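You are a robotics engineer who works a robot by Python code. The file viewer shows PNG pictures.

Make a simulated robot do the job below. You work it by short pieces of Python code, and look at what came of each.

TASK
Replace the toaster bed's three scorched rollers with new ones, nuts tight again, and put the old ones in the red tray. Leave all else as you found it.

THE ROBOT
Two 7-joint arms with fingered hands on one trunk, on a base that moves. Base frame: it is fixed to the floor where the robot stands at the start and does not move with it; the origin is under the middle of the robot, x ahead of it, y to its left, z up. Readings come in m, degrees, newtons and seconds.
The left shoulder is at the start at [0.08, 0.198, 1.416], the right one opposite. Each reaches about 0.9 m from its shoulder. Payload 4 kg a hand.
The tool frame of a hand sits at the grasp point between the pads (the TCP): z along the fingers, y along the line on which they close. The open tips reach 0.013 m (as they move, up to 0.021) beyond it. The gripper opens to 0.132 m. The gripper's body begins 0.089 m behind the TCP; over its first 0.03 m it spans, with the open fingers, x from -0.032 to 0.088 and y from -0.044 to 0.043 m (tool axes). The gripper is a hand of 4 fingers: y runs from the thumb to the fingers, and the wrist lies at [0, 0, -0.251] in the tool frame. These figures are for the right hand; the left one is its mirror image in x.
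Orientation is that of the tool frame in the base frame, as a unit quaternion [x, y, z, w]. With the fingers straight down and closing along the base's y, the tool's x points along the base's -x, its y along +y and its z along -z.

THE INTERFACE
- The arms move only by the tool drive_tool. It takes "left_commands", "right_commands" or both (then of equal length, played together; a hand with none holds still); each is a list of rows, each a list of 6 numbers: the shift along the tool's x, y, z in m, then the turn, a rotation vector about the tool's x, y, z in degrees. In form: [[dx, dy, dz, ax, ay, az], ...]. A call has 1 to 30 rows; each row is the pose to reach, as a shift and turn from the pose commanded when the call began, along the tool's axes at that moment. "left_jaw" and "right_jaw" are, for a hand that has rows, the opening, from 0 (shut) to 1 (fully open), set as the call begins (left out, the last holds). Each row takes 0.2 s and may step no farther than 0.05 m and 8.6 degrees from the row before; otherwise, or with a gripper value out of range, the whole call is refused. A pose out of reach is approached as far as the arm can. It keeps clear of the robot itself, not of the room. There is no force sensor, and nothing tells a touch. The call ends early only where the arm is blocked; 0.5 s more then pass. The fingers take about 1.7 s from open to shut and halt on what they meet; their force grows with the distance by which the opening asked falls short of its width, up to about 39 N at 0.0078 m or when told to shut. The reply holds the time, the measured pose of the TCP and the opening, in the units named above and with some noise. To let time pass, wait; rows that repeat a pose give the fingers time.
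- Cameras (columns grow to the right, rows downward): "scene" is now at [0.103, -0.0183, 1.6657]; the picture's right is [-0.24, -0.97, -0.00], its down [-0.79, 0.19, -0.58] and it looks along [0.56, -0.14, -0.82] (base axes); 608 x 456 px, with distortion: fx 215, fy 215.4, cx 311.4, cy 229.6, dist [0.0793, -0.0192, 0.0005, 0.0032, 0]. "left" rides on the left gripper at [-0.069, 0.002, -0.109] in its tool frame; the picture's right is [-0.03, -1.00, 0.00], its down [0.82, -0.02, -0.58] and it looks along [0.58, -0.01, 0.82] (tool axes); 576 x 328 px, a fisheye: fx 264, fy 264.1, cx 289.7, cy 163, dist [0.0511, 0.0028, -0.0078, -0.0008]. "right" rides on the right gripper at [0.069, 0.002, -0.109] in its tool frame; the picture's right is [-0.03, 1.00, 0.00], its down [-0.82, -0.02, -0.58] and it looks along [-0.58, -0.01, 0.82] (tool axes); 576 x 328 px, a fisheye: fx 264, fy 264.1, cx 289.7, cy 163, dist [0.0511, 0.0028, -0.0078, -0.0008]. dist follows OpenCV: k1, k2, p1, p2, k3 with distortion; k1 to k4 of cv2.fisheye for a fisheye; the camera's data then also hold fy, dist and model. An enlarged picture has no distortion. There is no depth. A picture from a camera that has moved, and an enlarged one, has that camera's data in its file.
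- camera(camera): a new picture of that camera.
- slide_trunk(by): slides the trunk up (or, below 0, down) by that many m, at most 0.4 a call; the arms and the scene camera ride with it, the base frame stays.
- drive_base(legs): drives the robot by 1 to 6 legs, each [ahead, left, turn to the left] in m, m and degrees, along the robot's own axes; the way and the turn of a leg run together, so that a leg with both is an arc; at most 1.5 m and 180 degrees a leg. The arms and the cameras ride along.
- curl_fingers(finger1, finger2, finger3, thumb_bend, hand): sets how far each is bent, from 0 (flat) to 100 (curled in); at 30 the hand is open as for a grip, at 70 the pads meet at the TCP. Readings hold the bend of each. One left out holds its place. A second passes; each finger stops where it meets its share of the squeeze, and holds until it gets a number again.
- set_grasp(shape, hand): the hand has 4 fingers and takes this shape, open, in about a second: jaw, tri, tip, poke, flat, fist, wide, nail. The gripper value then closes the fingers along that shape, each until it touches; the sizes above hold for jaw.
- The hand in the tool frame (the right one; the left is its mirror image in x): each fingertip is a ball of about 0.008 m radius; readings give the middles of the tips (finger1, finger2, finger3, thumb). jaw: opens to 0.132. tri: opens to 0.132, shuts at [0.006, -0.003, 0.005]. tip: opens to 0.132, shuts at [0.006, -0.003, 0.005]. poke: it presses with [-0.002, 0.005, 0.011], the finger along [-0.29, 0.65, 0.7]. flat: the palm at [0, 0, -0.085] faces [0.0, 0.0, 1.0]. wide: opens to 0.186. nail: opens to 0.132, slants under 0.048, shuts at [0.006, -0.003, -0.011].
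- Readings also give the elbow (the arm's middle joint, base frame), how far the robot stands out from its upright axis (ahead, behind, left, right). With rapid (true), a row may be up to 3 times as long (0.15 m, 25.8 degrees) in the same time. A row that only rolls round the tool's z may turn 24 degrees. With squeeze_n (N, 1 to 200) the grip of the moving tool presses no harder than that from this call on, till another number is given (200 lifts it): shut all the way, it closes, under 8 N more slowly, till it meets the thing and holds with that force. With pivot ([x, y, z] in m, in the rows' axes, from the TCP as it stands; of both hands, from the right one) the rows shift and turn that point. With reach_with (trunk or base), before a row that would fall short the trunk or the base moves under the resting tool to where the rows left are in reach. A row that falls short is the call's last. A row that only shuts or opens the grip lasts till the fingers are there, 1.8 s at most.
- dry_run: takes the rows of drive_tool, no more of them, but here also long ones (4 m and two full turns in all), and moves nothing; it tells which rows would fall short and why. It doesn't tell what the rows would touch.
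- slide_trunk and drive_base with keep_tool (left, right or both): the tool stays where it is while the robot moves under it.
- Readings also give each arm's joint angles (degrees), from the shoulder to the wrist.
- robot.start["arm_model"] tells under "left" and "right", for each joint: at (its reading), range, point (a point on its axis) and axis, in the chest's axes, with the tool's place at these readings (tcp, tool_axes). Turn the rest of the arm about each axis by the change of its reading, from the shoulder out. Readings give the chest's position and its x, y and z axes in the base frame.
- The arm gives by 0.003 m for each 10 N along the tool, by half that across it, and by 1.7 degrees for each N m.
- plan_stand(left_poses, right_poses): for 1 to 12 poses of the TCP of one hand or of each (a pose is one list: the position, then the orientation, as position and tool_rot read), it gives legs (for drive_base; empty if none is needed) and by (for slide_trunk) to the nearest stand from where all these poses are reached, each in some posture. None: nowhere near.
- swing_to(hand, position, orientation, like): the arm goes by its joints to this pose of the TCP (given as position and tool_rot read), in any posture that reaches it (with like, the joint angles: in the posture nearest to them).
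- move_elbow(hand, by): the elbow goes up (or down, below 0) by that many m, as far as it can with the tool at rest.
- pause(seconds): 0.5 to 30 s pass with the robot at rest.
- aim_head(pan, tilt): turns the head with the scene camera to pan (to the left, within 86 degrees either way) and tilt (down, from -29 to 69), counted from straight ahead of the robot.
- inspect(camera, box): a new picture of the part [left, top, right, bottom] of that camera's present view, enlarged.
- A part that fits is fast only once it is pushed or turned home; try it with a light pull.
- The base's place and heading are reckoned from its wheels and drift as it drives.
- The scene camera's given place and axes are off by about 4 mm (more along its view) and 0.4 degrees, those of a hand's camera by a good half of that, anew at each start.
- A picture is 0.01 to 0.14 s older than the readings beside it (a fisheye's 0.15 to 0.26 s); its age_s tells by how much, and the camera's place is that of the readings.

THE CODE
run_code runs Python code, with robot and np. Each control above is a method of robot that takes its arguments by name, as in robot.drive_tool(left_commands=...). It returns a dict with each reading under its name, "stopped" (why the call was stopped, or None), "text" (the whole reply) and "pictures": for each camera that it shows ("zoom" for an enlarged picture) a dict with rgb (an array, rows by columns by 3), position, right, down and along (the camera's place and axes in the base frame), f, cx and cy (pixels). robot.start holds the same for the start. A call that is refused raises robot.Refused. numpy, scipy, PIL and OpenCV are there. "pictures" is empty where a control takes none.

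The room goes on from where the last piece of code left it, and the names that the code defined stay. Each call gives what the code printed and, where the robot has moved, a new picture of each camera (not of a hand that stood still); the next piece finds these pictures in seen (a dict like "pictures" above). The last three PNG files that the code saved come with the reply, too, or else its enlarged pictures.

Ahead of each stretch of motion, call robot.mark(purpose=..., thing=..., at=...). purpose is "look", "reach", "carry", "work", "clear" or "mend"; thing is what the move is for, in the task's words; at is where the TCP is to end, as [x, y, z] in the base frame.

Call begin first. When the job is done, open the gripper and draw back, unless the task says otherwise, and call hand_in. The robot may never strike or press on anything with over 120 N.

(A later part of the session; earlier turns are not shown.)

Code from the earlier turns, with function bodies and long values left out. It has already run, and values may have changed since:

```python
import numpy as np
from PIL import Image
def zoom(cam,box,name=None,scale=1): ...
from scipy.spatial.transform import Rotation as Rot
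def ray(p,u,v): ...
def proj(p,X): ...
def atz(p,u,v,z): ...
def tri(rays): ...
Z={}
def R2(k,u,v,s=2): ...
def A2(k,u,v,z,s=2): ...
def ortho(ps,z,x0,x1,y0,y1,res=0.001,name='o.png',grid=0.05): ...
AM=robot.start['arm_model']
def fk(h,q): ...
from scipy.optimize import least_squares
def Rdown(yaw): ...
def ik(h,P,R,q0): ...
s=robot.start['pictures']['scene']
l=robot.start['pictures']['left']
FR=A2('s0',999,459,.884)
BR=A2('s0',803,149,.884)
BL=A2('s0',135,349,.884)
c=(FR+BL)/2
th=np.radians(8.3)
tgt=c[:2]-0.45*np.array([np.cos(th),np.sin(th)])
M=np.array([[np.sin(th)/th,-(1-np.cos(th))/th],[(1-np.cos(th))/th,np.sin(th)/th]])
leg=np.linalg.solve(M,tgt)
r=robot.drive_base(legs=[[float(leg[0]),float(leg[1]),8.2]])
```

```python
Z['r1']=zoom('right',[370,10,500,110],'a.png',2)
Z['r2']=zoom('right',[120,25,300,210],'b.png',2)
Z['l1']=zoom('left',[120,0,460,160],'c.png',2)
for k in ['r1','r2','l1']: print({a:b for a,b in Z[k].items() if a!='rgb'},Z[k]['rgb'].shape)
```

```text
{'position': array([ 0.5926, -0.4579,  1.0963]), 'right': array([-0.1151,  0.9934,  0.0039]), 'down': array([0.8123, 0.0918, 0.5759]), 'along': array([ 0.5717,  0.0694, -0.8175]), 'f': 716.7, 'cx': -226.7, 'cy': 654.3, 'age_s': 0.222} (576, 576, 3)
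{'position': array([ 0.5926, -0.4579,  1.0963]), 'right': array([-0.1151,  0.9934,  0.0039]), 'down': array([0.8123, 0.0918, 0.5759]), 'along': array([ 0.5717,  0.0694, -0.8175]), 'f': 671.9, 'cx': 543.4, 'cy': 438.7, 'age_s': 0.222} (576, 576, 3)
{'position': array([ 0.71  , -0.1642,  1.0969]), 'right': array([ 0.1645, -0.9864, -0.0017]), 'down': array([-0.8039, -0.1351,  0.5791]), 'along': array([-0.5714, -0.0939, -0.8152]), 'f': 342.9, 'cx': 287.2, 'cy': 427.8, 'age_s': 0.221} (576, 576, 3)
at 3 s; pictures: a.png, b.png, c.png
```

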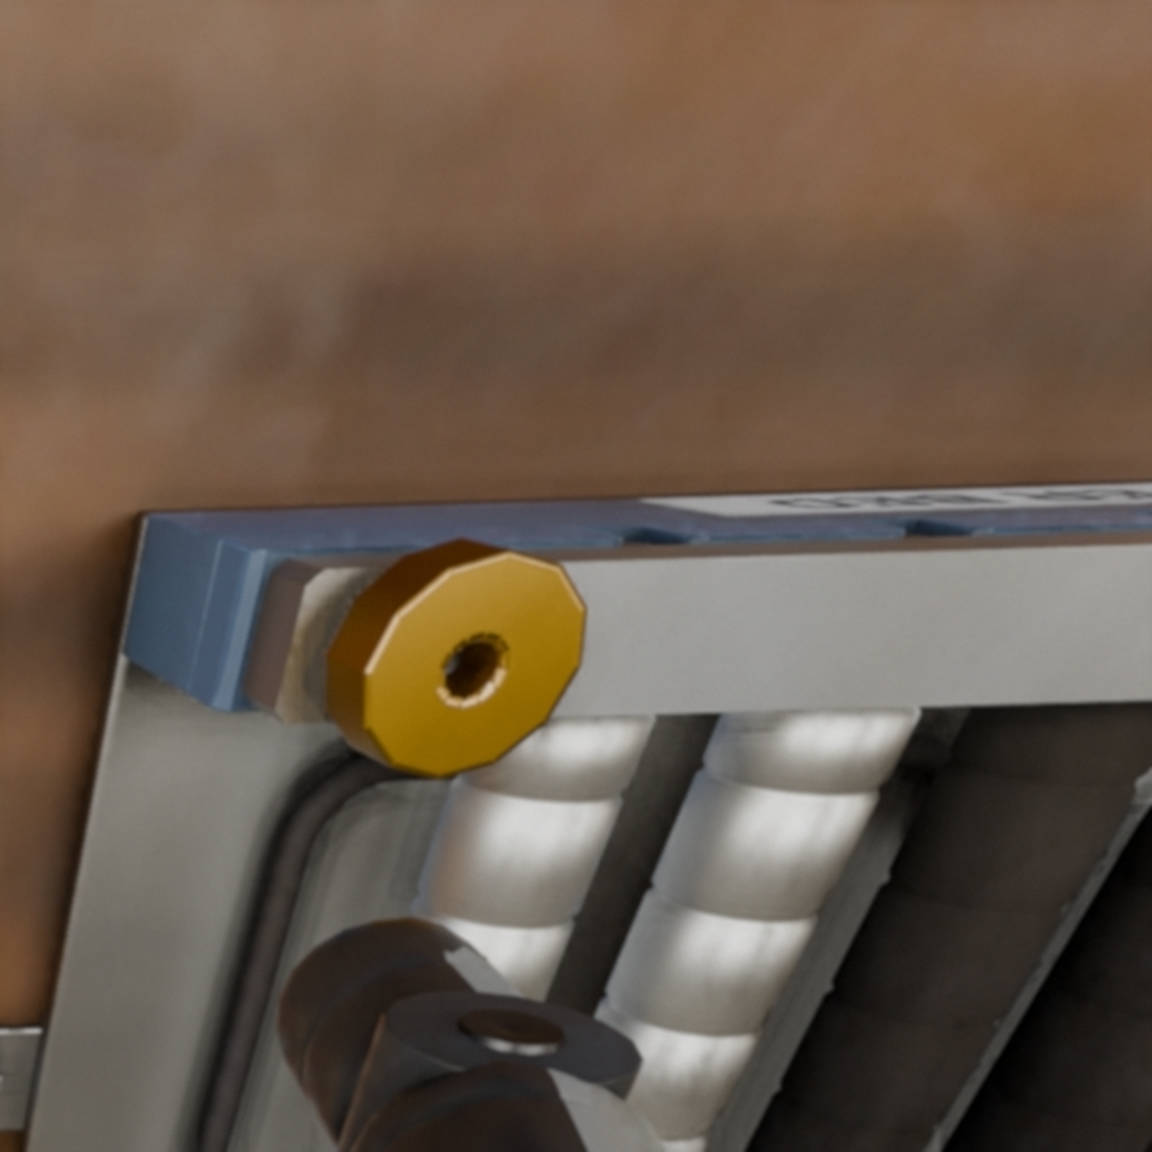

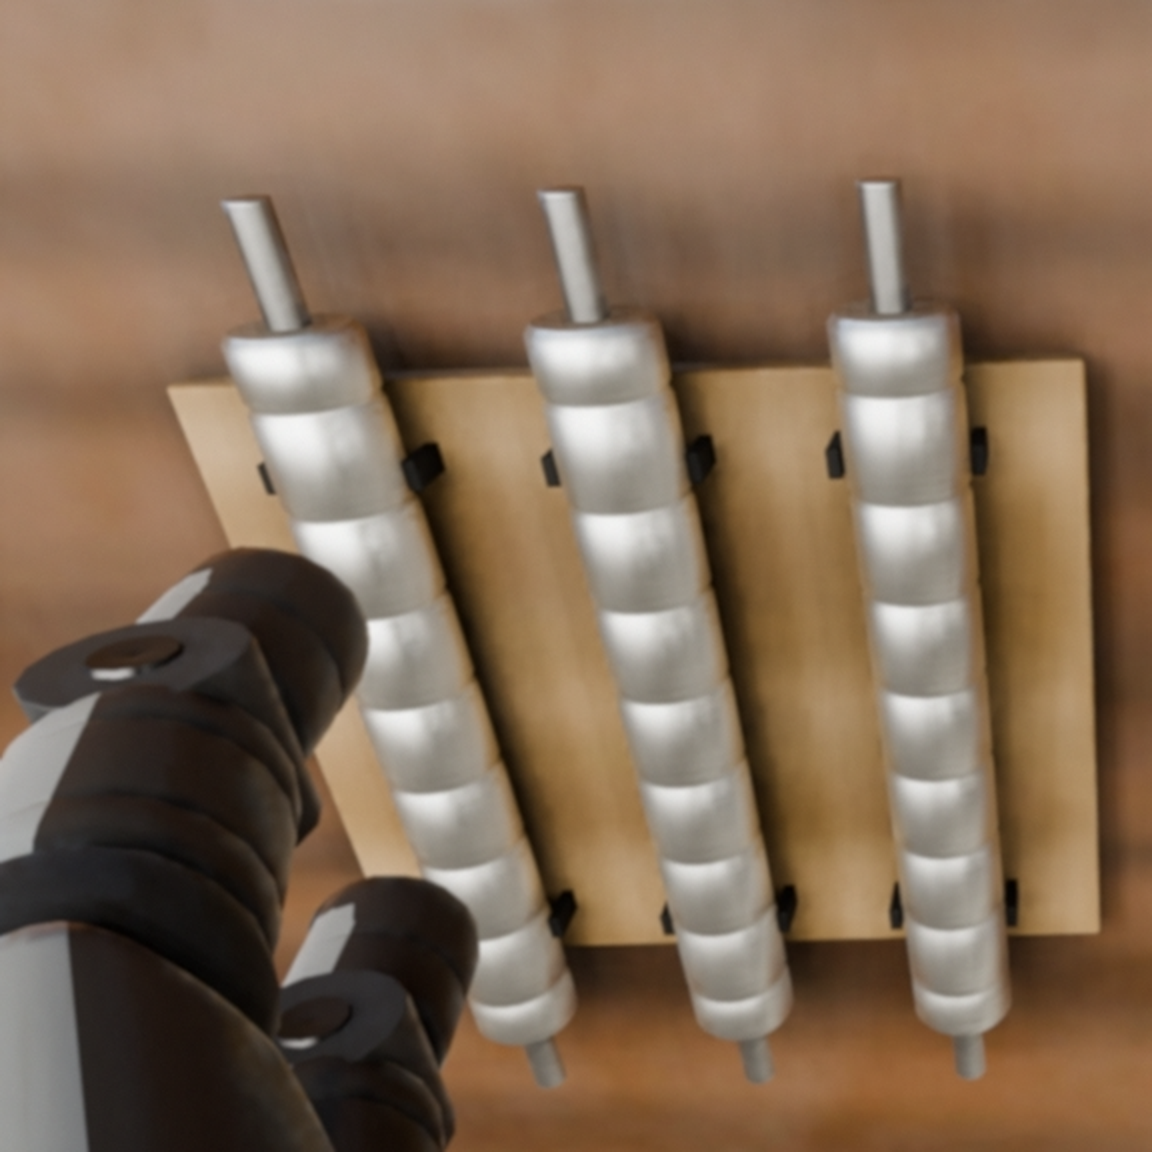

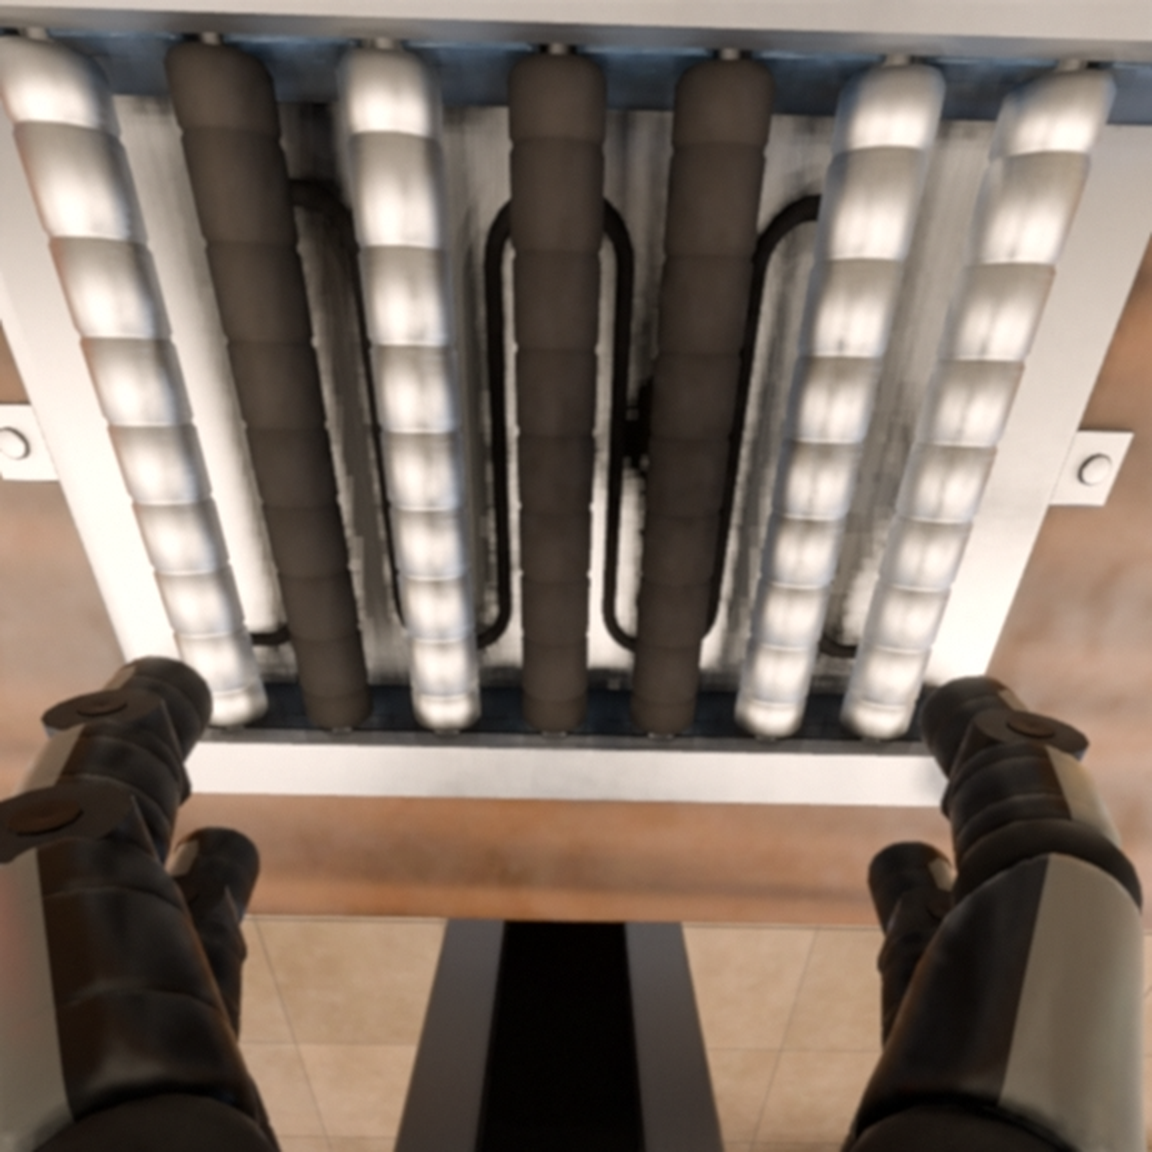

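```python
Z['s1']=zoom('scene',[295,235,345,305],'a.png',2)
Z['r3']=zoom('right',[355,165,425,240],'b.png',1.5)
Z['l2']=zoom('left',[40,0,540,60],'c.png',2)
for k in ['s1','r3','l2']: print({a:b for a,b in Z[k].items() if a!='rgb'},Z[k]['rgb'].shape)
```

```text
{'position': array([ 0.3628, -0.2331,  1.6617]), 'right': array([-0.0992, -0.9951, -0.0009]), 'down': array([-0.8134,  0.0816, -0.5759]), 'along': array([ 0.5731, -0.0564, -0.8175]), 'f': 1411.9, 'cx': 247.9, 'cy': -35.1, 'age_s': 0.02} (454, 608, 3)
{'position': array([ 0.5926, -0.4579,  1.0963]), 'right': array([-0.1151,  0.9934,  0.0039]), 'down': array([0.8123, 0.0918, 0.5759]), 'along': array([ 0.5717,  0.0694, -0.8175]), 'f': 1814.5, 'cx': -456.7, 'cy': -12.6, 'age_s': 0.222} (576, 576, 3)
{'position': array([ 0.71  , -0.1642,  1.0969]), 'right': array([ 0.1645, -0.9864, -0.0017]), 'down': array([-0.8039, -0.1351,  0.5791]), 'along': array([-0.5714, -0.0939, -0.8152]), 'f': 185.0, 'cx': 287.1, 'cy': 396.6, 'age_s': 0.221} (576, 576, 3)
at 3 s; pictures: a.png, b.png, c.png
```

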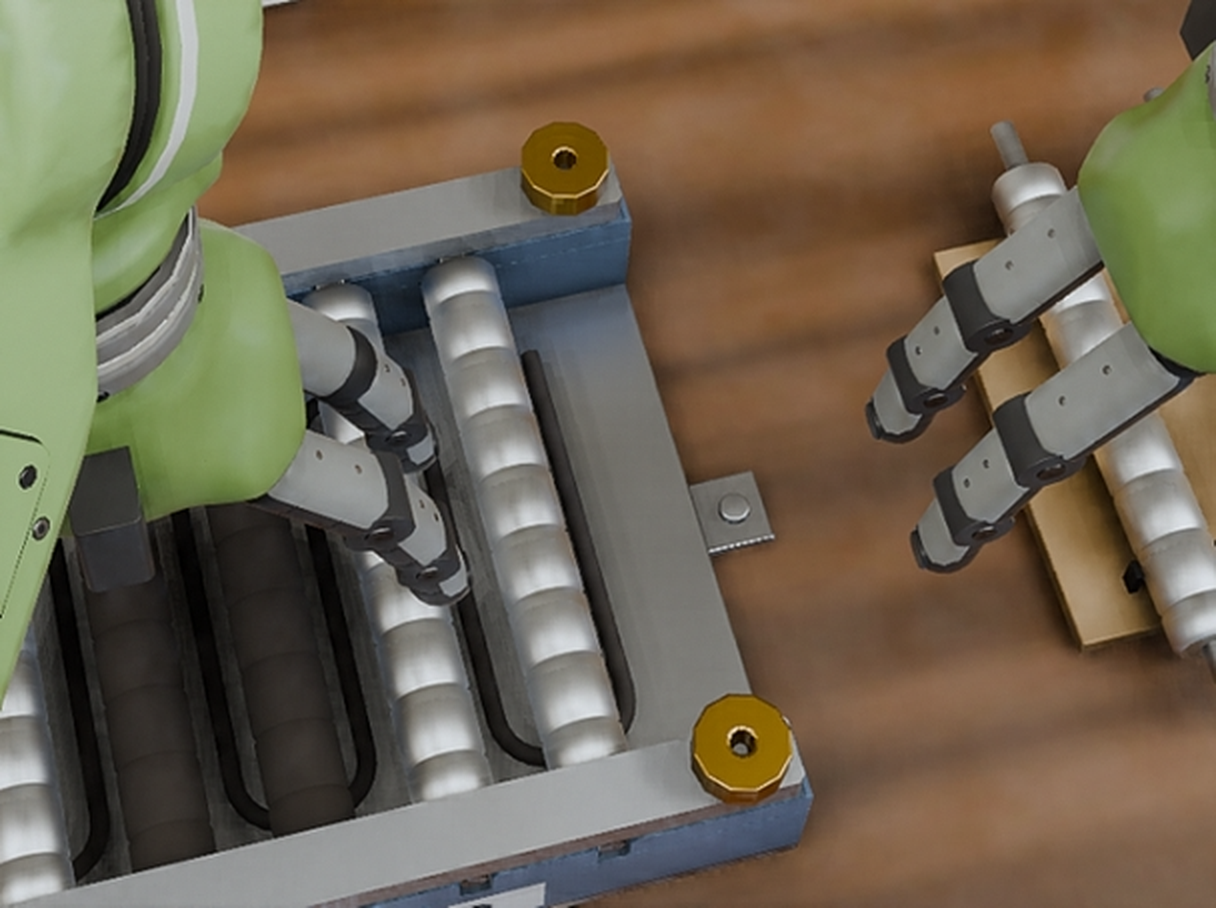

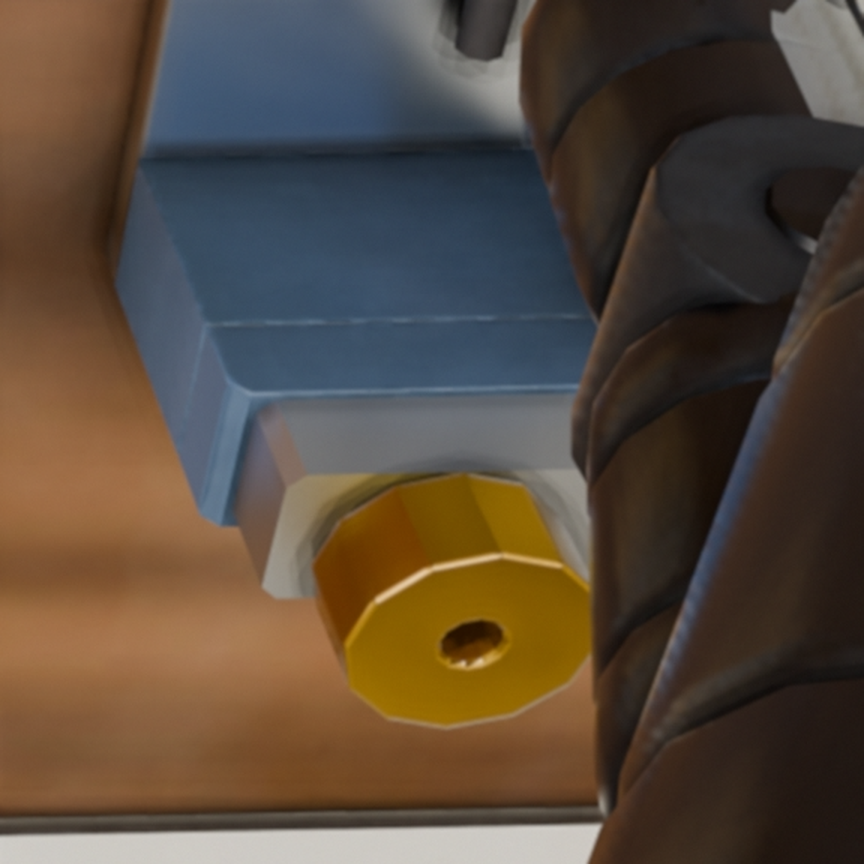

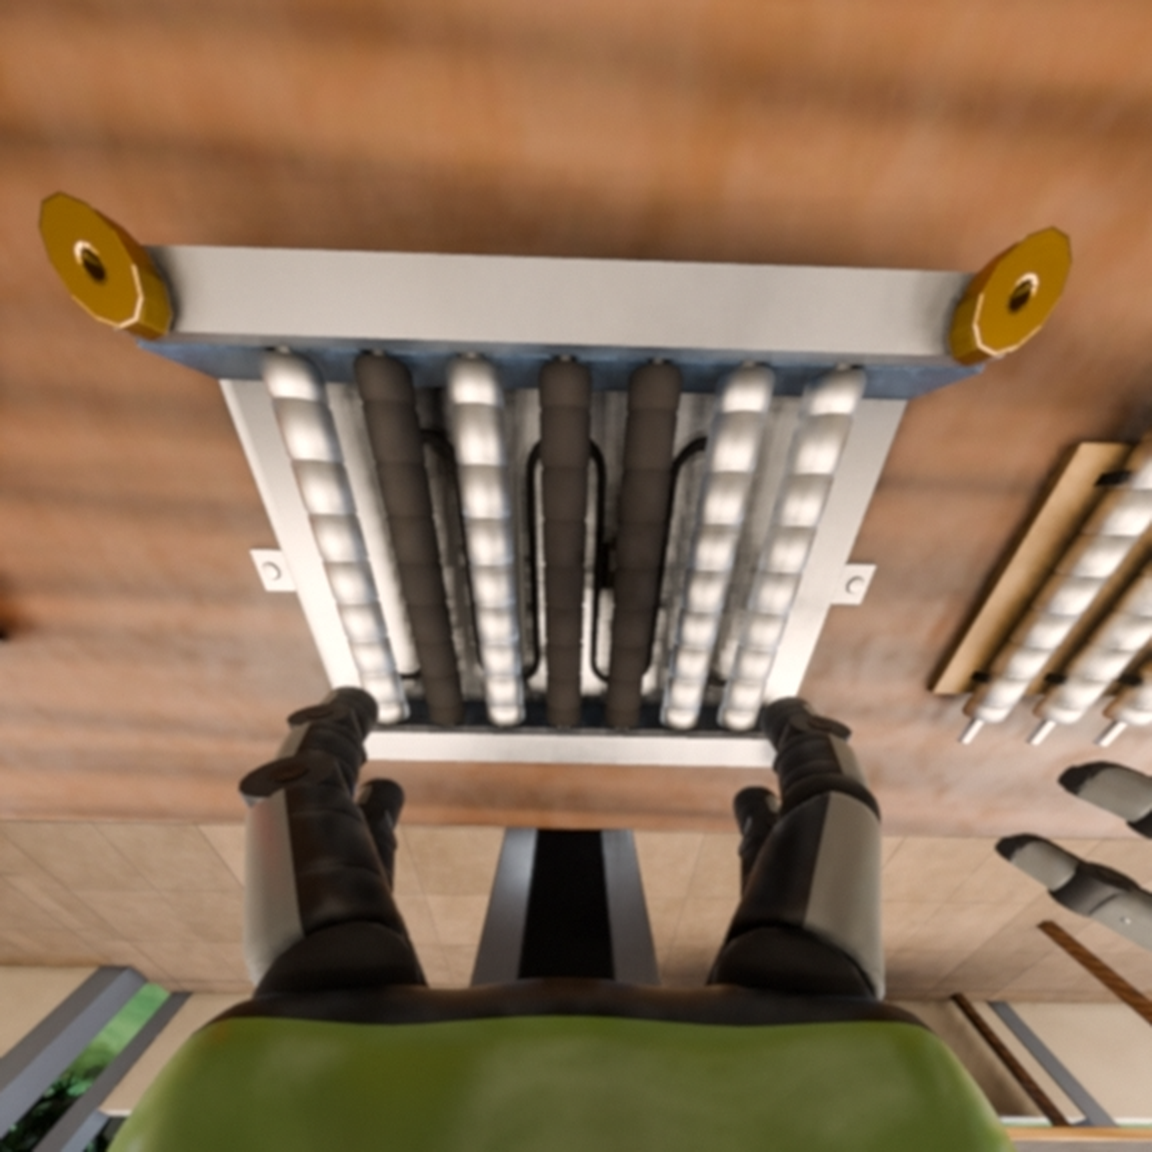

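```python
print('FR',tri([R2('r1',474,668),R2('s1',742,741)]))
print('BR',tri([R2('r3',474,644,1.5),R2('s1',565,158),R2('l2',1023,293)]))
print('BR r-l',tri([R2('r3',474,644,1.5),R2('l2',1023,293)]))
print('BR s-l',tri([R2('s1',565,158),R2('l2',1023,293)]))
print('BR s-r',tri([R2('s1',565,158),R2('r3',474,644,1.5)]))
print('lug',tri([R2('s1',734,507),R2('l1',1097,469),ray(seen['right'],367.5,121.5)]))
print('boardcorner',tri([R2('s1',1083,645),R2('r2',1084,359),R2('l2',930,691)]))
print('boardcorner far',tri([R2('s1',934,253),R2('r2',1100,932),R2('l2',1078,443)]))
for z in (.876,.88,.884): print(z,'BL',A2('l2',90,261,z),'BR',A2('l2',1023,293,z),A2('r3',474,644,z,1.5),A2('s1',565,158,z),'FR',A2('r1',474,668,z),A2('s1',742,741,z))
Z['s2']=zoom('scene',[215,240,275,330],'a.png',2)
Z['s3']=zoom('scene',[90,245,200,355],'b.png',1.5)
```

```text
FR (array([ 0.6206, -0.3275,  0.8894]), [0.0022208212290100306, 0.0022208212290102786])
BR (array([ 0.8054, -0.3024,  0.8961]), [0.002876001964730465, 0.005794586446815387, 0.005424681698738703])
BR r-l (array([ 0.8028, -0.3053,  0.8956]), [0.002790531627406091, 0.0027905316274059724])
BR s-l (array([ 0.7986, -0.2967,  0.9083]), [0.004053316833606665, 0.004053316833606529])
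BR s-r (array([ 0.8149, -0.2993,  0.8881]), [0.0001933707476464151, 0.00019337074764647446])
lug (array([ 0.7153, -0.3472,  0.8238]), [0.005658721163538729, 0.0034995684821139215, 0.003616457249017476])
boardcorner (array([ 0.6603, -0.4461,  0.8241]), [0.004333611965208448, 0.003569254594238729, 0.0037746118030372866])
boardcorner far (array([ 0.798 , -0.4265,  0.8248]), [0.00545198443758225, 0.003339956946003559, 0.00525189651200187])
0.876 BL [0.7597 0.0226 0.876 ] BR [ 0.8088 -0.3168  0.876 ] [ 0.8275 -0.2901  0.876 ] [ 0.8221 -0.3004  0.876 ] FR [ 0.6201 -0.3201  0.876 ] [ 0.6273 -0.3287  0.876 ]
0.88 BL [0.7588 0.0193 0.88  ] BR [ 0.807  -0.3141  0.88  ] [ 0.8233 -0.2931  0.88  ] [ 0.8198 -0.3001  0.88  ] FR [ 0.6196 -0.3226  0.88  ] [ 0.626  -0.3282  0.88  ]
0.884 BL [0.7579 0.0159 0.884 ] BR [ 0.8052 -0.3113  0.884 ] [ 0.819  -0.2962  0.884 ] [ 0.8175 -0.2997  0.884 ] FR [ 0.6191 -0.3251  0.884 ] [ 0.6246 -0.3277  0.884 ]
at 3 s; pictures: a.png, b.png
```

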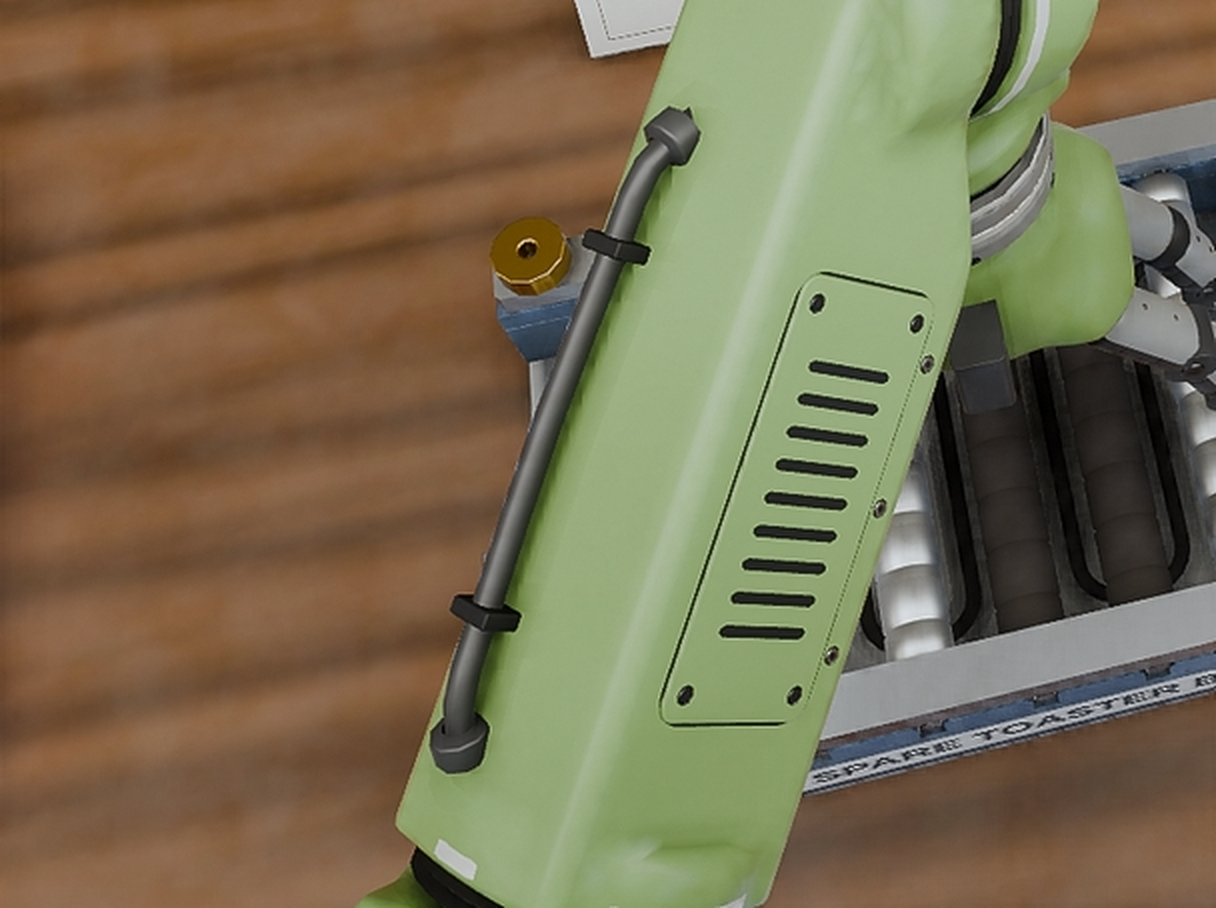

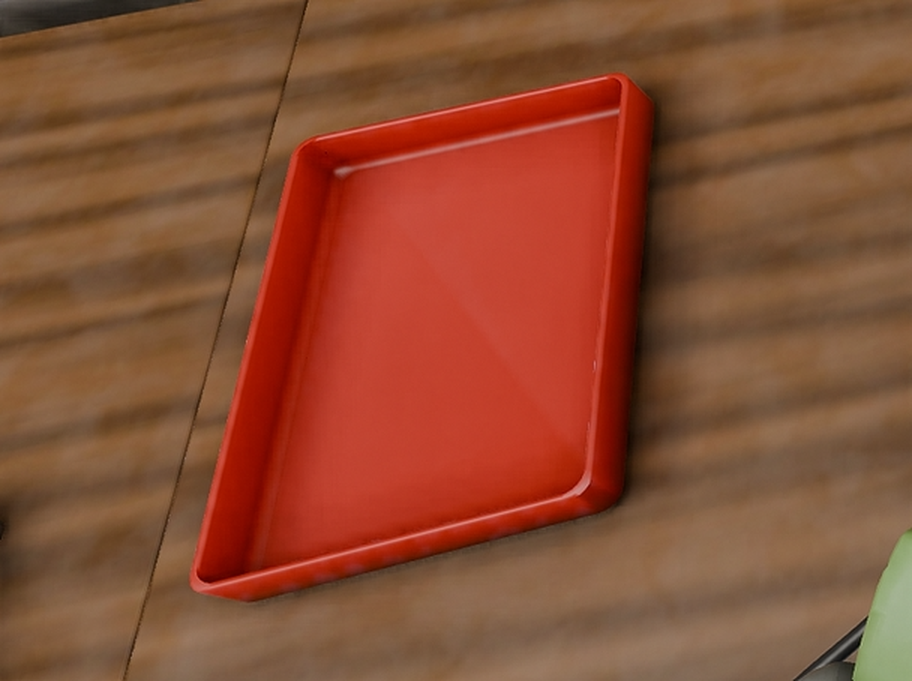

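```python
rs=[robot.camera(camera='right') for i in range(6)]
print(rs[0].keys()); print(rs[0]['text'])
for r in rs: print(r.get('time_s'),r.get('right_position'),r.get('right_tool_rot'),r['pictures']['right']['position'],r['pictures']['right']['along'])
print(robot.dry_run(right_commands=[[0,0,0.0,0,0,100]]))
```

```text
dict_keys(['stopped', 'text', 'taken', 'pictures'])
taken
None None None [ 0.5926 -0.4579  1.0963] [ 0.5717  0.0694 -0.8175]
None None None [ 0.5926 -0.4579  1.0963] [ 0.5717  0.0694 -0.8175]
None None None [ 0.5926 -0.4579  1.0963] [ 0.5717  0.0694 -0.8175]
None None None [ 0.5926 -0.4579  1.0963] [ 0.5717  0.0694 -0.8175]
None None None [ 0.5926 -0.4579  1.0963] [ 0.5717  0.0694 -0.8175]
None None None [ 0.5926 -0.4579  1.0963] [ 0.5717  0.0694 -0.8175]
{'stopped': None, 'text': 'every row is in reach\nright fingertips at the last pose, as now bent (base frame): [[0.732, -0.434, 0.984], [0.731, -0.47, 0.984], [0.583, -0.465, 0.984], [0.584, -0.429, 0.984]]', 'every row is in reach': '', 'right fingertips at the last pose, as now bent (base frame)': [[0.732, -0.434, 0.984], [0.731, -0.47, 0.984], [0.583, -0.465, 0.984], [0.584, -0.429, 0.984]], 'pictures': {}}
at 3 s; pictures: scene
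```

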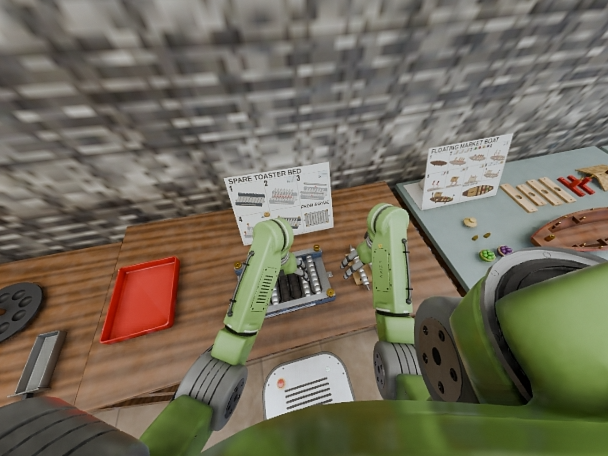

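```python
LAST={}
def upd(r):
    LAST.update({k:v for k,v in r.items() if k not in('pictures','text')}); return r
def show(r,hs=('left','right'),tips=False):
    if r.get('stopped'): print('STOPPED',r['stopped'])
    for h in hs:
        if h+'_position' not in r: continue
        p=np.array(r[h+'_position']);R=Rot.from_quat(r[h+'_tool_rot']).as_matrix()
        yaw=np.degrees(np.arctan2(-R[0,1],R[1,1]))
        s='%s p %s yaw %.1f tilt(%.2f,%.2f) w %.4f j %s'%(h,p,yaw,np.degrees(R[0,2]),np.degrees(R[1,2]),r[h+'_gripper_width'],r[h+'_joint angles'])
        if 'CMD' in globals() and h in CMD: s+=' | err mm %s yaw %.2f'%(np.round((p-CMD[h]['p'])*1000,1),(yaw-CMD[h]['yaw']+180)%360-180)
        print(s)
        if tips: print('    tips',r[h+'_fingertips'],'bend',r[h+'_bend'])
    print('t',r.get('time_s'),'chest',r.get('chest position'))
robot.mark(purpose='reach',thing='front right nut',at=[0.622,-0.328,0.878])
r=upd(robot.set_grasp(shape='tri',hand='right')); print(r['text'])
```

```text
time_s: 4.4
left_position: [0.6413, -0.1736, 0.9893]
left_tool_rot: [-0.07, 0.998, 0.001, -0.001]
left_gripper_width: 0.1319
left_shape: jaw
left_bend: [30.0, 30.0, 30.0, 30.0]
left_fingertips: [[-0.0181, 0.0744, 0.0048], [0.0186, 0.0732, 0.0047], [0.0178, -0.0736, 0.0052], [-0.0179, -0.0738, 0.0051]]
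left_joint angles: [-32.7, -20.6, 58.8, 76.6, 115.4, 153.3, -122.0]
left_elbow: [0.3719, -0.0491, 1.1446]
right_position: [0.6584, -0.4502, 0.9892]
right_tool_rot: [-0.071, 0.997, 0.002, 0.0]
right_gripper_width: 0.132
right_shape: tri
right_bend: [30.0, 30.0, 30.0, 30.0]
right_fingertips: [[0.0184, 0.0751, 0.005], [-0.0178, 0.0751, 0.0057], [-0.018, -0.0727, 0.0043], [0.0175, -0.074, 0.0042]]
right_joint angles: [15.4, -40.8, 68.8, 85.1, 119.2, 149.0, 13.8]
right_elbow: [0.3646, -0.4148, 1.1558]
trunk travel left (down, up): [-0.821, 0.019]
robot x, y, heading: [0.2559, -0.2312, 8.0]
stands out: [0.483, 0.275, 0.309, 0.359]
chest position: [0.2578, -0.2301, 1.4112]
chest axes: [[0.9901, 0.1407, -0.0012], [-0.1407, 0.9901, 0.0005], [0.0012, -0.0003, 1.0]]
head pan, tilt: [-13.8, 54.7]
at 4 s; pictures: scene
```

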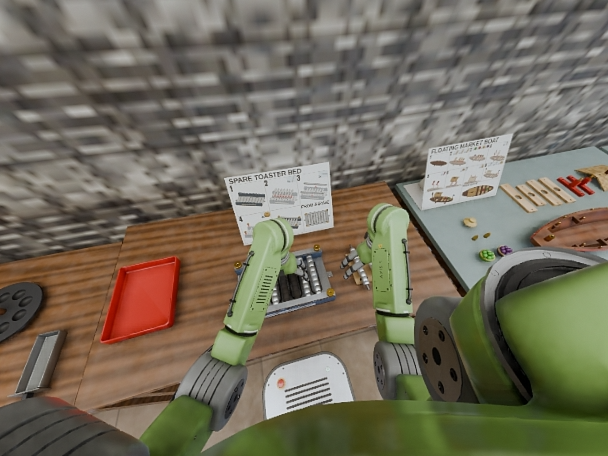

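```python
def zat(cam,X,half,name=None,scale=1,full=None):
    # enlarged picture centred on world point X; half = half box in px of the plain view
    p=full or robot.camera(camera=cam)['pictures'][cam]
    u,v=proj(p,np.array(X,float))[0]; H,W=p['rgb'].shape[:2]
    hw=half*(608/456 if cam=='scene' else 1)
    b=[max(0,u-hw),max(0,v-half),min(W,u+hw),min(H,v+half)]
    return zoom(cam,[int(round(x)) for x in b],name,scale)
def tile(ims,name,cols=3,size=None):
    ims=[(i['rgb'] if isinstance(i,dict) else i) for i in ims]
    h=max(i.shape[0] for i in ims);w=max(i.shape[1] for i in ims)
    rows=(len(ims)+cols-1)//cols
    o=np.zeros((rows*h,min(cols,len(ims))*w,3),np.uint8)
    for k,i in enumerate(ims): o[(k//cols)*h:(k//cols)*h+i.shape[0],(k%cols)*w:(k%cols)*w+i.shape[1]]=i
    Image.fromarray(o).save(name)
N0={'FR':np.array([.622,-.328,.887]),'BR':np.array([.815,-.301,.887]),'BL':np.array([.768,.017,.887]),'FL':np.array([.576,-.010,.887])}
V=[]
V.append(('right','FR',zat('right',N0['FR'],30)))
V.append(('right','BR',zat('right',N0['BR'],30)))
V.append(('scene','FR',zat('scene',N0['FR'],20)))
V.append(('scene','BR',zat('scene',N0['BR'],20)))
V.append(('scene','BL',zat('scene',N0['BL'],20)))
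V.append(('left','B',zoom('left',[40,0,540,60])))
tile([v[2] for v in V],'a.png')
for v in V: print(v[0],v[1],v[2]['f'],v[2]['position'])
```

```text
right FR 1637.4 [ 0.589  -0.4581  1.0972]
right BR 2055.0 [ 0.589  -0.4581  1.0972]
scene FR 2482.8 [ 0.3609 -0.2318  1.6618]
scene BR 2426.2 [ 0.3609 -0.2318  1.6618]
scene BL 2458.2 [ 0.3609 -0.2318  1.6618]
left B 185.0 [ 0.709  -0.1625  1.0971]
at 4 s; pictures: a.png
```

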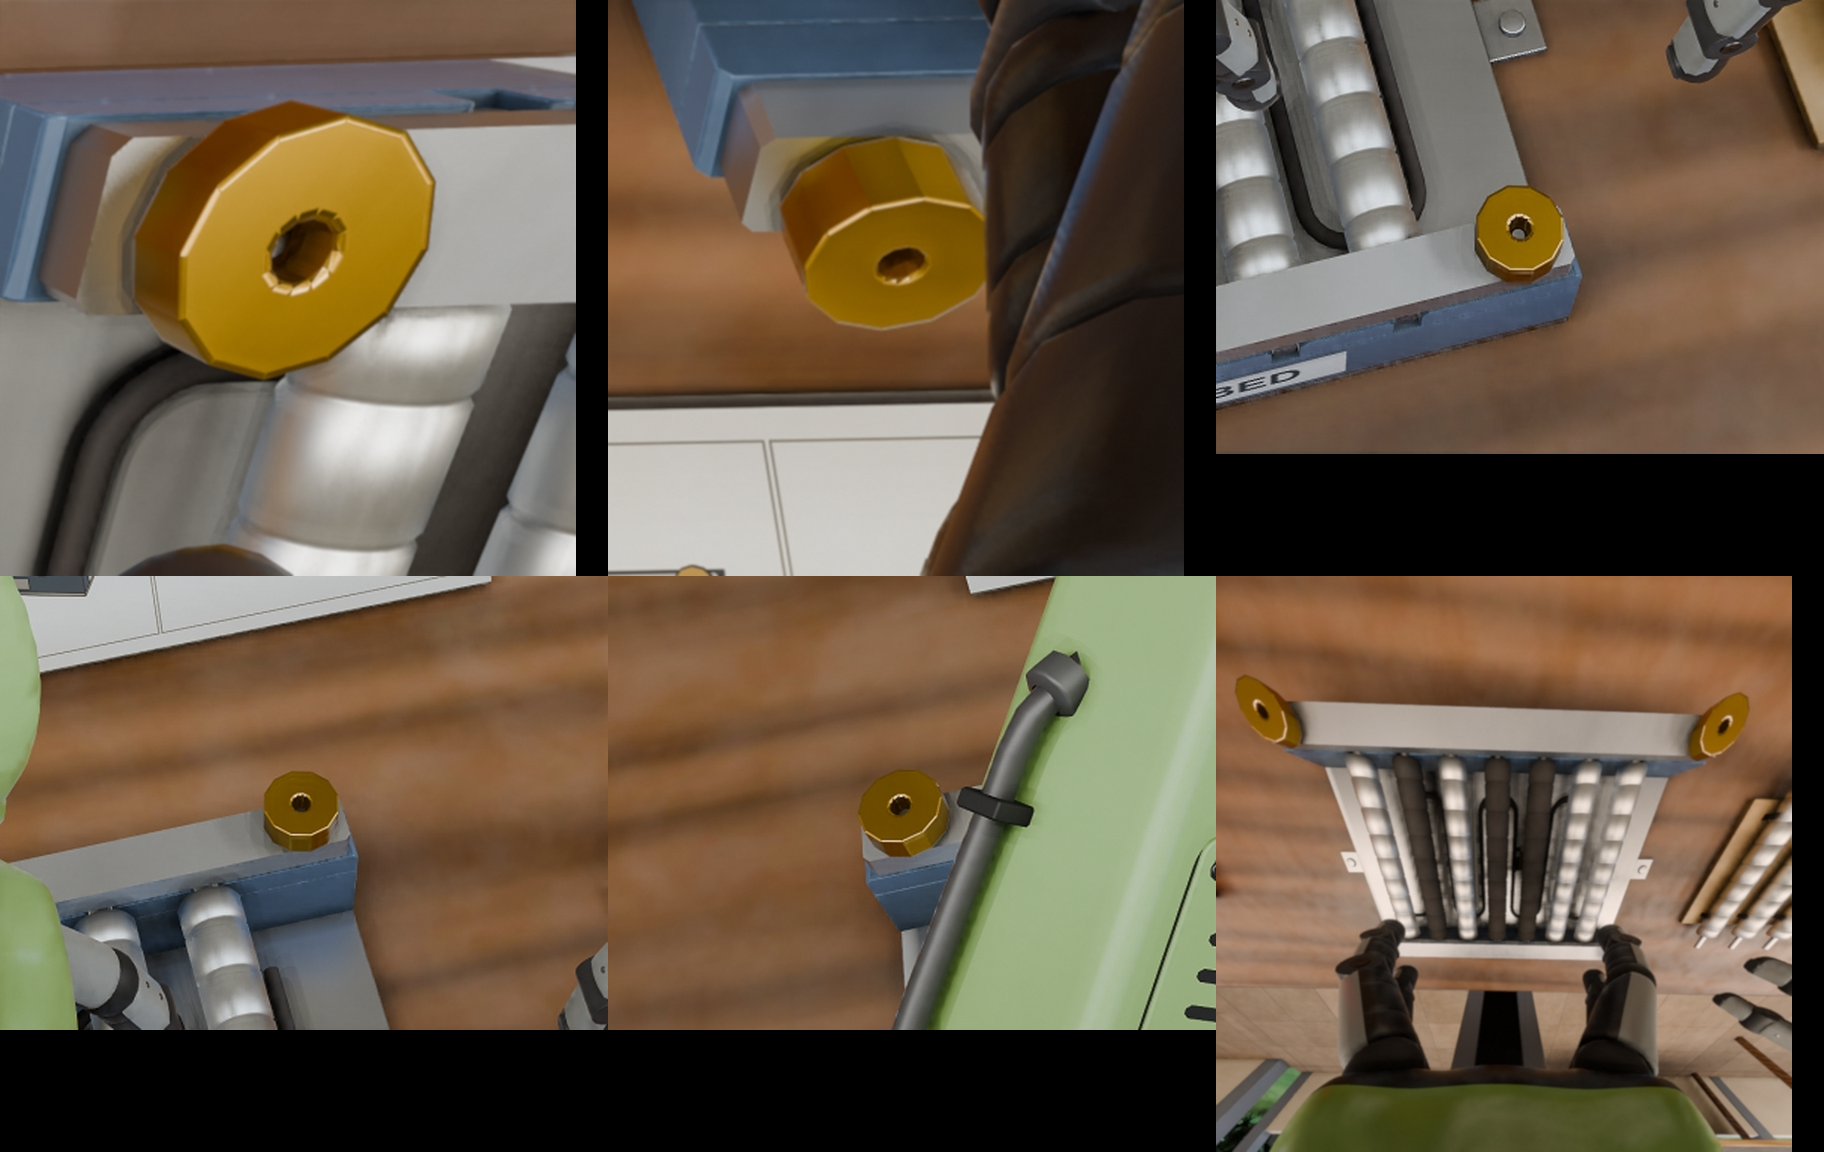

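```python
OBS=[]
def ob(cam,p,name,u,v,s=1.0):
    OBS.append(dict(cam=cam,p={k:x for k,x in p.items() if k!='rgb'},name=name,uv=np.array([u,v],float),s=s,t=LAST.get('time_s')))
for (cam,n,p),uv in zip(V[:5],[(307,251),(294,266),(303,227),(301,227),(292,228)]): ob(cam,p,n,*uv)
ob('left',V[5][2],'BL',45,133);ob('left',V[5][2],'BR',511,149)
for n in ['FR','BR','BL']: print(n,tri([ray(o['p'],*o['uv']) for o in OBS if o['name']==n]))

def meas(h,r=None):
    r=r or LAST
    R=Rot.from_quat(r[h+'_tool_rot']);M=R.as_matrix()
    return np.array(r[h+'_position']),float(np.degrees(np.arctan2(-M[0,1],M[1,1]))),R
CMD={}
for h in('left','right'):
    p,y,_=meas(h); CMD[h]=dict(p=p,yaw=y)
print(CMD)
def smooth_path(W,rad):
    # W: waypoints [x,y,z,yaw]; corners rounded by quadratic blends of size rad
    W=[np.array(w,float) for w in W]; out=[W[0]]
    for i in range(1,len(W)-1):
        a,b,c=W[i-1],W[i],W[i+1]
        la=max(np.linalg.norm((b-a)[:3]),1e-6);lc=max(np.linalg.norm((c-b)[:3]),1e-6)
        ri=rad[i-1] if hasattr(rad,'__len__') else rad
        s=b+(a-b)*min(ri/la,.5);e=b+(c-b)*min(ri/lc,.5)
        for t in np.linspace(0,1,13): out.append((1-t)**2*s+2*t*(1-t)*b+t*t*e)
    out.append(W[-1]); D=[out[0]]
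    for a,b in zip(out[:-1],out[1:]):
        n=max(1,int(np.linalg.norm((b-a)[:3])/0.001),int(abs(b[3]-a[3])/1))
        for t in np.arange(1,n+1)/n: D.append(a+(b-a)*t)
    return np.array(D)
def time_path(D,vmax,wmax,v0,v1,acc=0.018):
    # returns row-time at each sample; speeds in m per row
    dp=np.linalg.norm(np.diff(D[:,:3],axis=0),axis=1);dy=np.abs(np.diff(D[:,3]))
    ds=np.maximum(np.maximum(dp,dy/wmax*vmax),1e-9);S=np.r_[0,np.cumsum(ds)];m=(S[1:]+S[:-1])/2
    v=np.minimum(vmax,np.minimum(np.sqrt(v0**2+2*acc*m),np.sqrt(v1**2+2*acc*(S[-1]-m))))
    return np.r_[0,np.cumsum(ds/v)]
def plan(paths,vmax=0.045,wmax=8.0,rad=0.03,v0=0.004,v1=0.002,acc=0.016,hold=0,nmin=1):
    Ds={h:smooth_path([np.r_[CMD[h]['p'],CMD[h]['yaw']]]+list(W),rad) for h,W in paths.items()}
    Ts={h:time_path(D,vmax,wmax,v0,v1,acc) for h,D in Ds.items()}
    n=max(nmin,int(np.ceil(max(T[-1] for T in Ts.values())-1e-6)))
    P={}
    for h in Ds:
        t=np.arange(1,n+1)/n*Ts[h][-1]
        P[h]=np.stack([np.interp(t,Ts[h],Ds[h][:,k]) for k in range(4)],1)
        P[h]=np.r_[P[h],np.repeat(P[h][-1:],hold,0)]
    return P
def torows(h,P):
    R0=Rdown(CMD[h]['yaw']).as_matrix()
    return [[round(float(x),5) for x in list(R0.T@(q[:3]-CMD[h]['p']))+[0,0,-(q[3]-CMD[h]['yaw'])]] for q in P]
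def play(P,jaw=None,dry=False,quiet=False,tips=False,**kw):
    a={h+'_commands':torows(h,P[h]) for h in P}
    if dry:
        r=robot.dry_run(**a); print(len(next(iter(P.values()))),'rows:',r['text']); return r
    for h,j in (jaw or {}).items(): a[h+'_jaw']=float(j)
    r=upd(robot.drive_tool(**a,**kw))
    for h in P: CMD[h]=dict(p=P[h][-1,:3].copy(),yaw=float(P[h][-1,3]))
    if not quiet or r.get('stopped'): show(r,list(P),tips)
    return r
def go(paths,jaw=None,dry=False,quiet=False,tips=False,sq=None,**kw):
    P=plan(paths,**kw)
    return play(P,jaw,dry,quiet,tips,**({'squeeze_n':sq} if sq else {}))
def W(p,z,yaw): return [p[0],p[1],z,yaw]
paths={'left':[W(N0['FL'],.945,-28)],'right':[W(N0['FR'],.945,-94)]}
go(paths,dry=True)
```

```text
FR (array([ 0.6177, -0.3274,  0.892 ]), [0.00380453336439613, 0.0038045333643961575])
BR (array([ 0.8038, -0.3017,  0.8962]), [0.0025209781978199415, 0.00629790783436745, 0.005692905173077223])
BL (array([0.7582, 0.0128, 0.8969]), [0.006043908850223623, 0.006043908850223833])
{'left': {'p': array([ 0.6413, -0.1736,  0.9893]), 'yaw': 8.02422894281174}, 'right': {'p': array([ 0.6584, -0.4502,  0.9892]), 'yaw': 8.146761493957861}}
16 rows: every row is in reach
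left fingertips at the last pose, as now bent (base frame): [[0.625, 0.047, 0.94], [0.594, 0.064, 0.94], [0.524, -0.067, 0.94], [0.556, -0.083, 0.94]]
right fingertips at the last pose, as now bent (base frame): [[0.696, -0.314, 0.94], [0.694, -0.35, 0.94], [0.546, -0.34, 0.94], [0.549, -0.304, 0.94]]
at 4 s; pictures: scene
```

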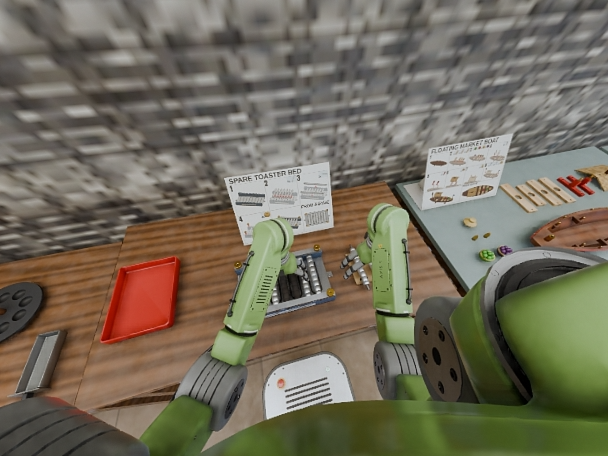

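```python
robot.mark(purpose='reach',thing='front nuts',at=[0.622,-0.328,0.945])
r=go(paths,jaw={'left':0.3,'right':0.3},tips=True)
```

```text
left p [ 0.5752 -0.009   0.9432] yaw -27.8 tilt(-0.14,-0.08) w 0.0388 j [-5.4, -46.3, 63.7, 87.9, 130.8, 133.5, -169.9] | err mm [-0.8  1.  -1.8] yaw 0.23
    tips [[-0.0181, 0.0268, 0.005], [0.0179, 0.027, 0.0051], [0.0179, -0.0274, 0.005], [-0.0187, -0.0283, 0.0061]] bend [58.0, 58.0, 58.0, 58.0]
right p [ 0.6213 -0.3275  0.9446] yaw -94.2 tilt(0.08,-0.08) w 0.0392 j [-10.2, -23.5, 27.5, 111.7, 113.1, 155.9, 135.6] | err mm [-0.7  0.5 -0.4] yaw -0.21
    tips [[0.0186, 0.0277, 0.0054], [-0.0182, 0.0277, 0.0054], [-0.0178, -0.0277, 0.0053], [0.0185, -0.0274, 0.005]] bend [58.0, 58.0, 58.0, 58.0]
t 8.5 chest [0.2577, -0.2271, 1.415]
at 9 s; pictures: scene, right, left
```

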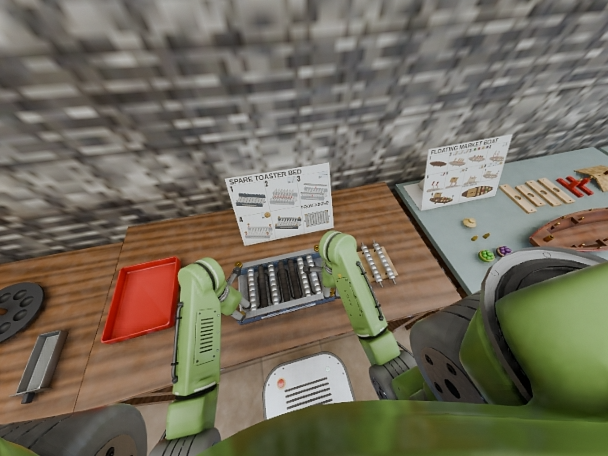

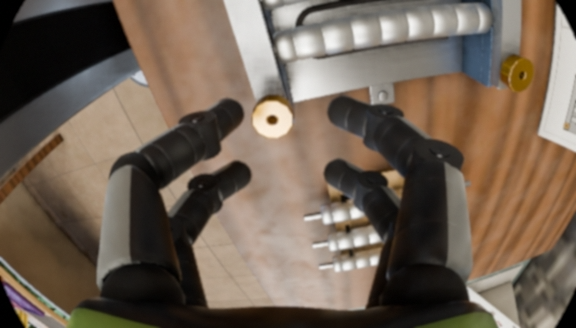

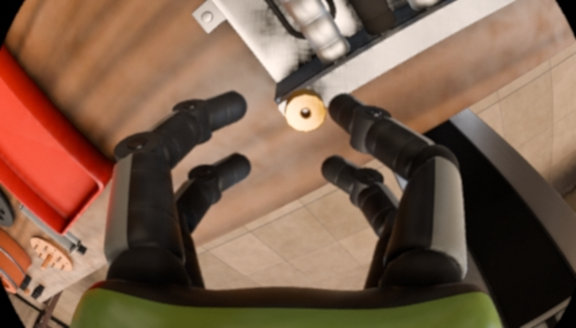

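```python
V=[]
V.append(('right','FR',zoom('right',[242,87,302,147])))
V.append(('right','BR',zoom('right',[487,43,547,103])))
V.append(('left','FL',zoom('left',[276,81,336,141])))
V.append(('left','lugL',zoom('left',[180,0,240,50])))
V.append(('right','lugR',zoom('right',[352,65,412,125])))
V.append(('scene','BL',zat('scene',N0['BL'],20)))
tile([v[2] for v in V],'a.png')
Z['rf']=zoom('right',[90,60,480,300],'b.png',2)
Z['sf']=zoom('scene',[205,240,345,345],'c.png',2)
```

```text
at 9 s; pictures: a.png, b.png, c.png
```

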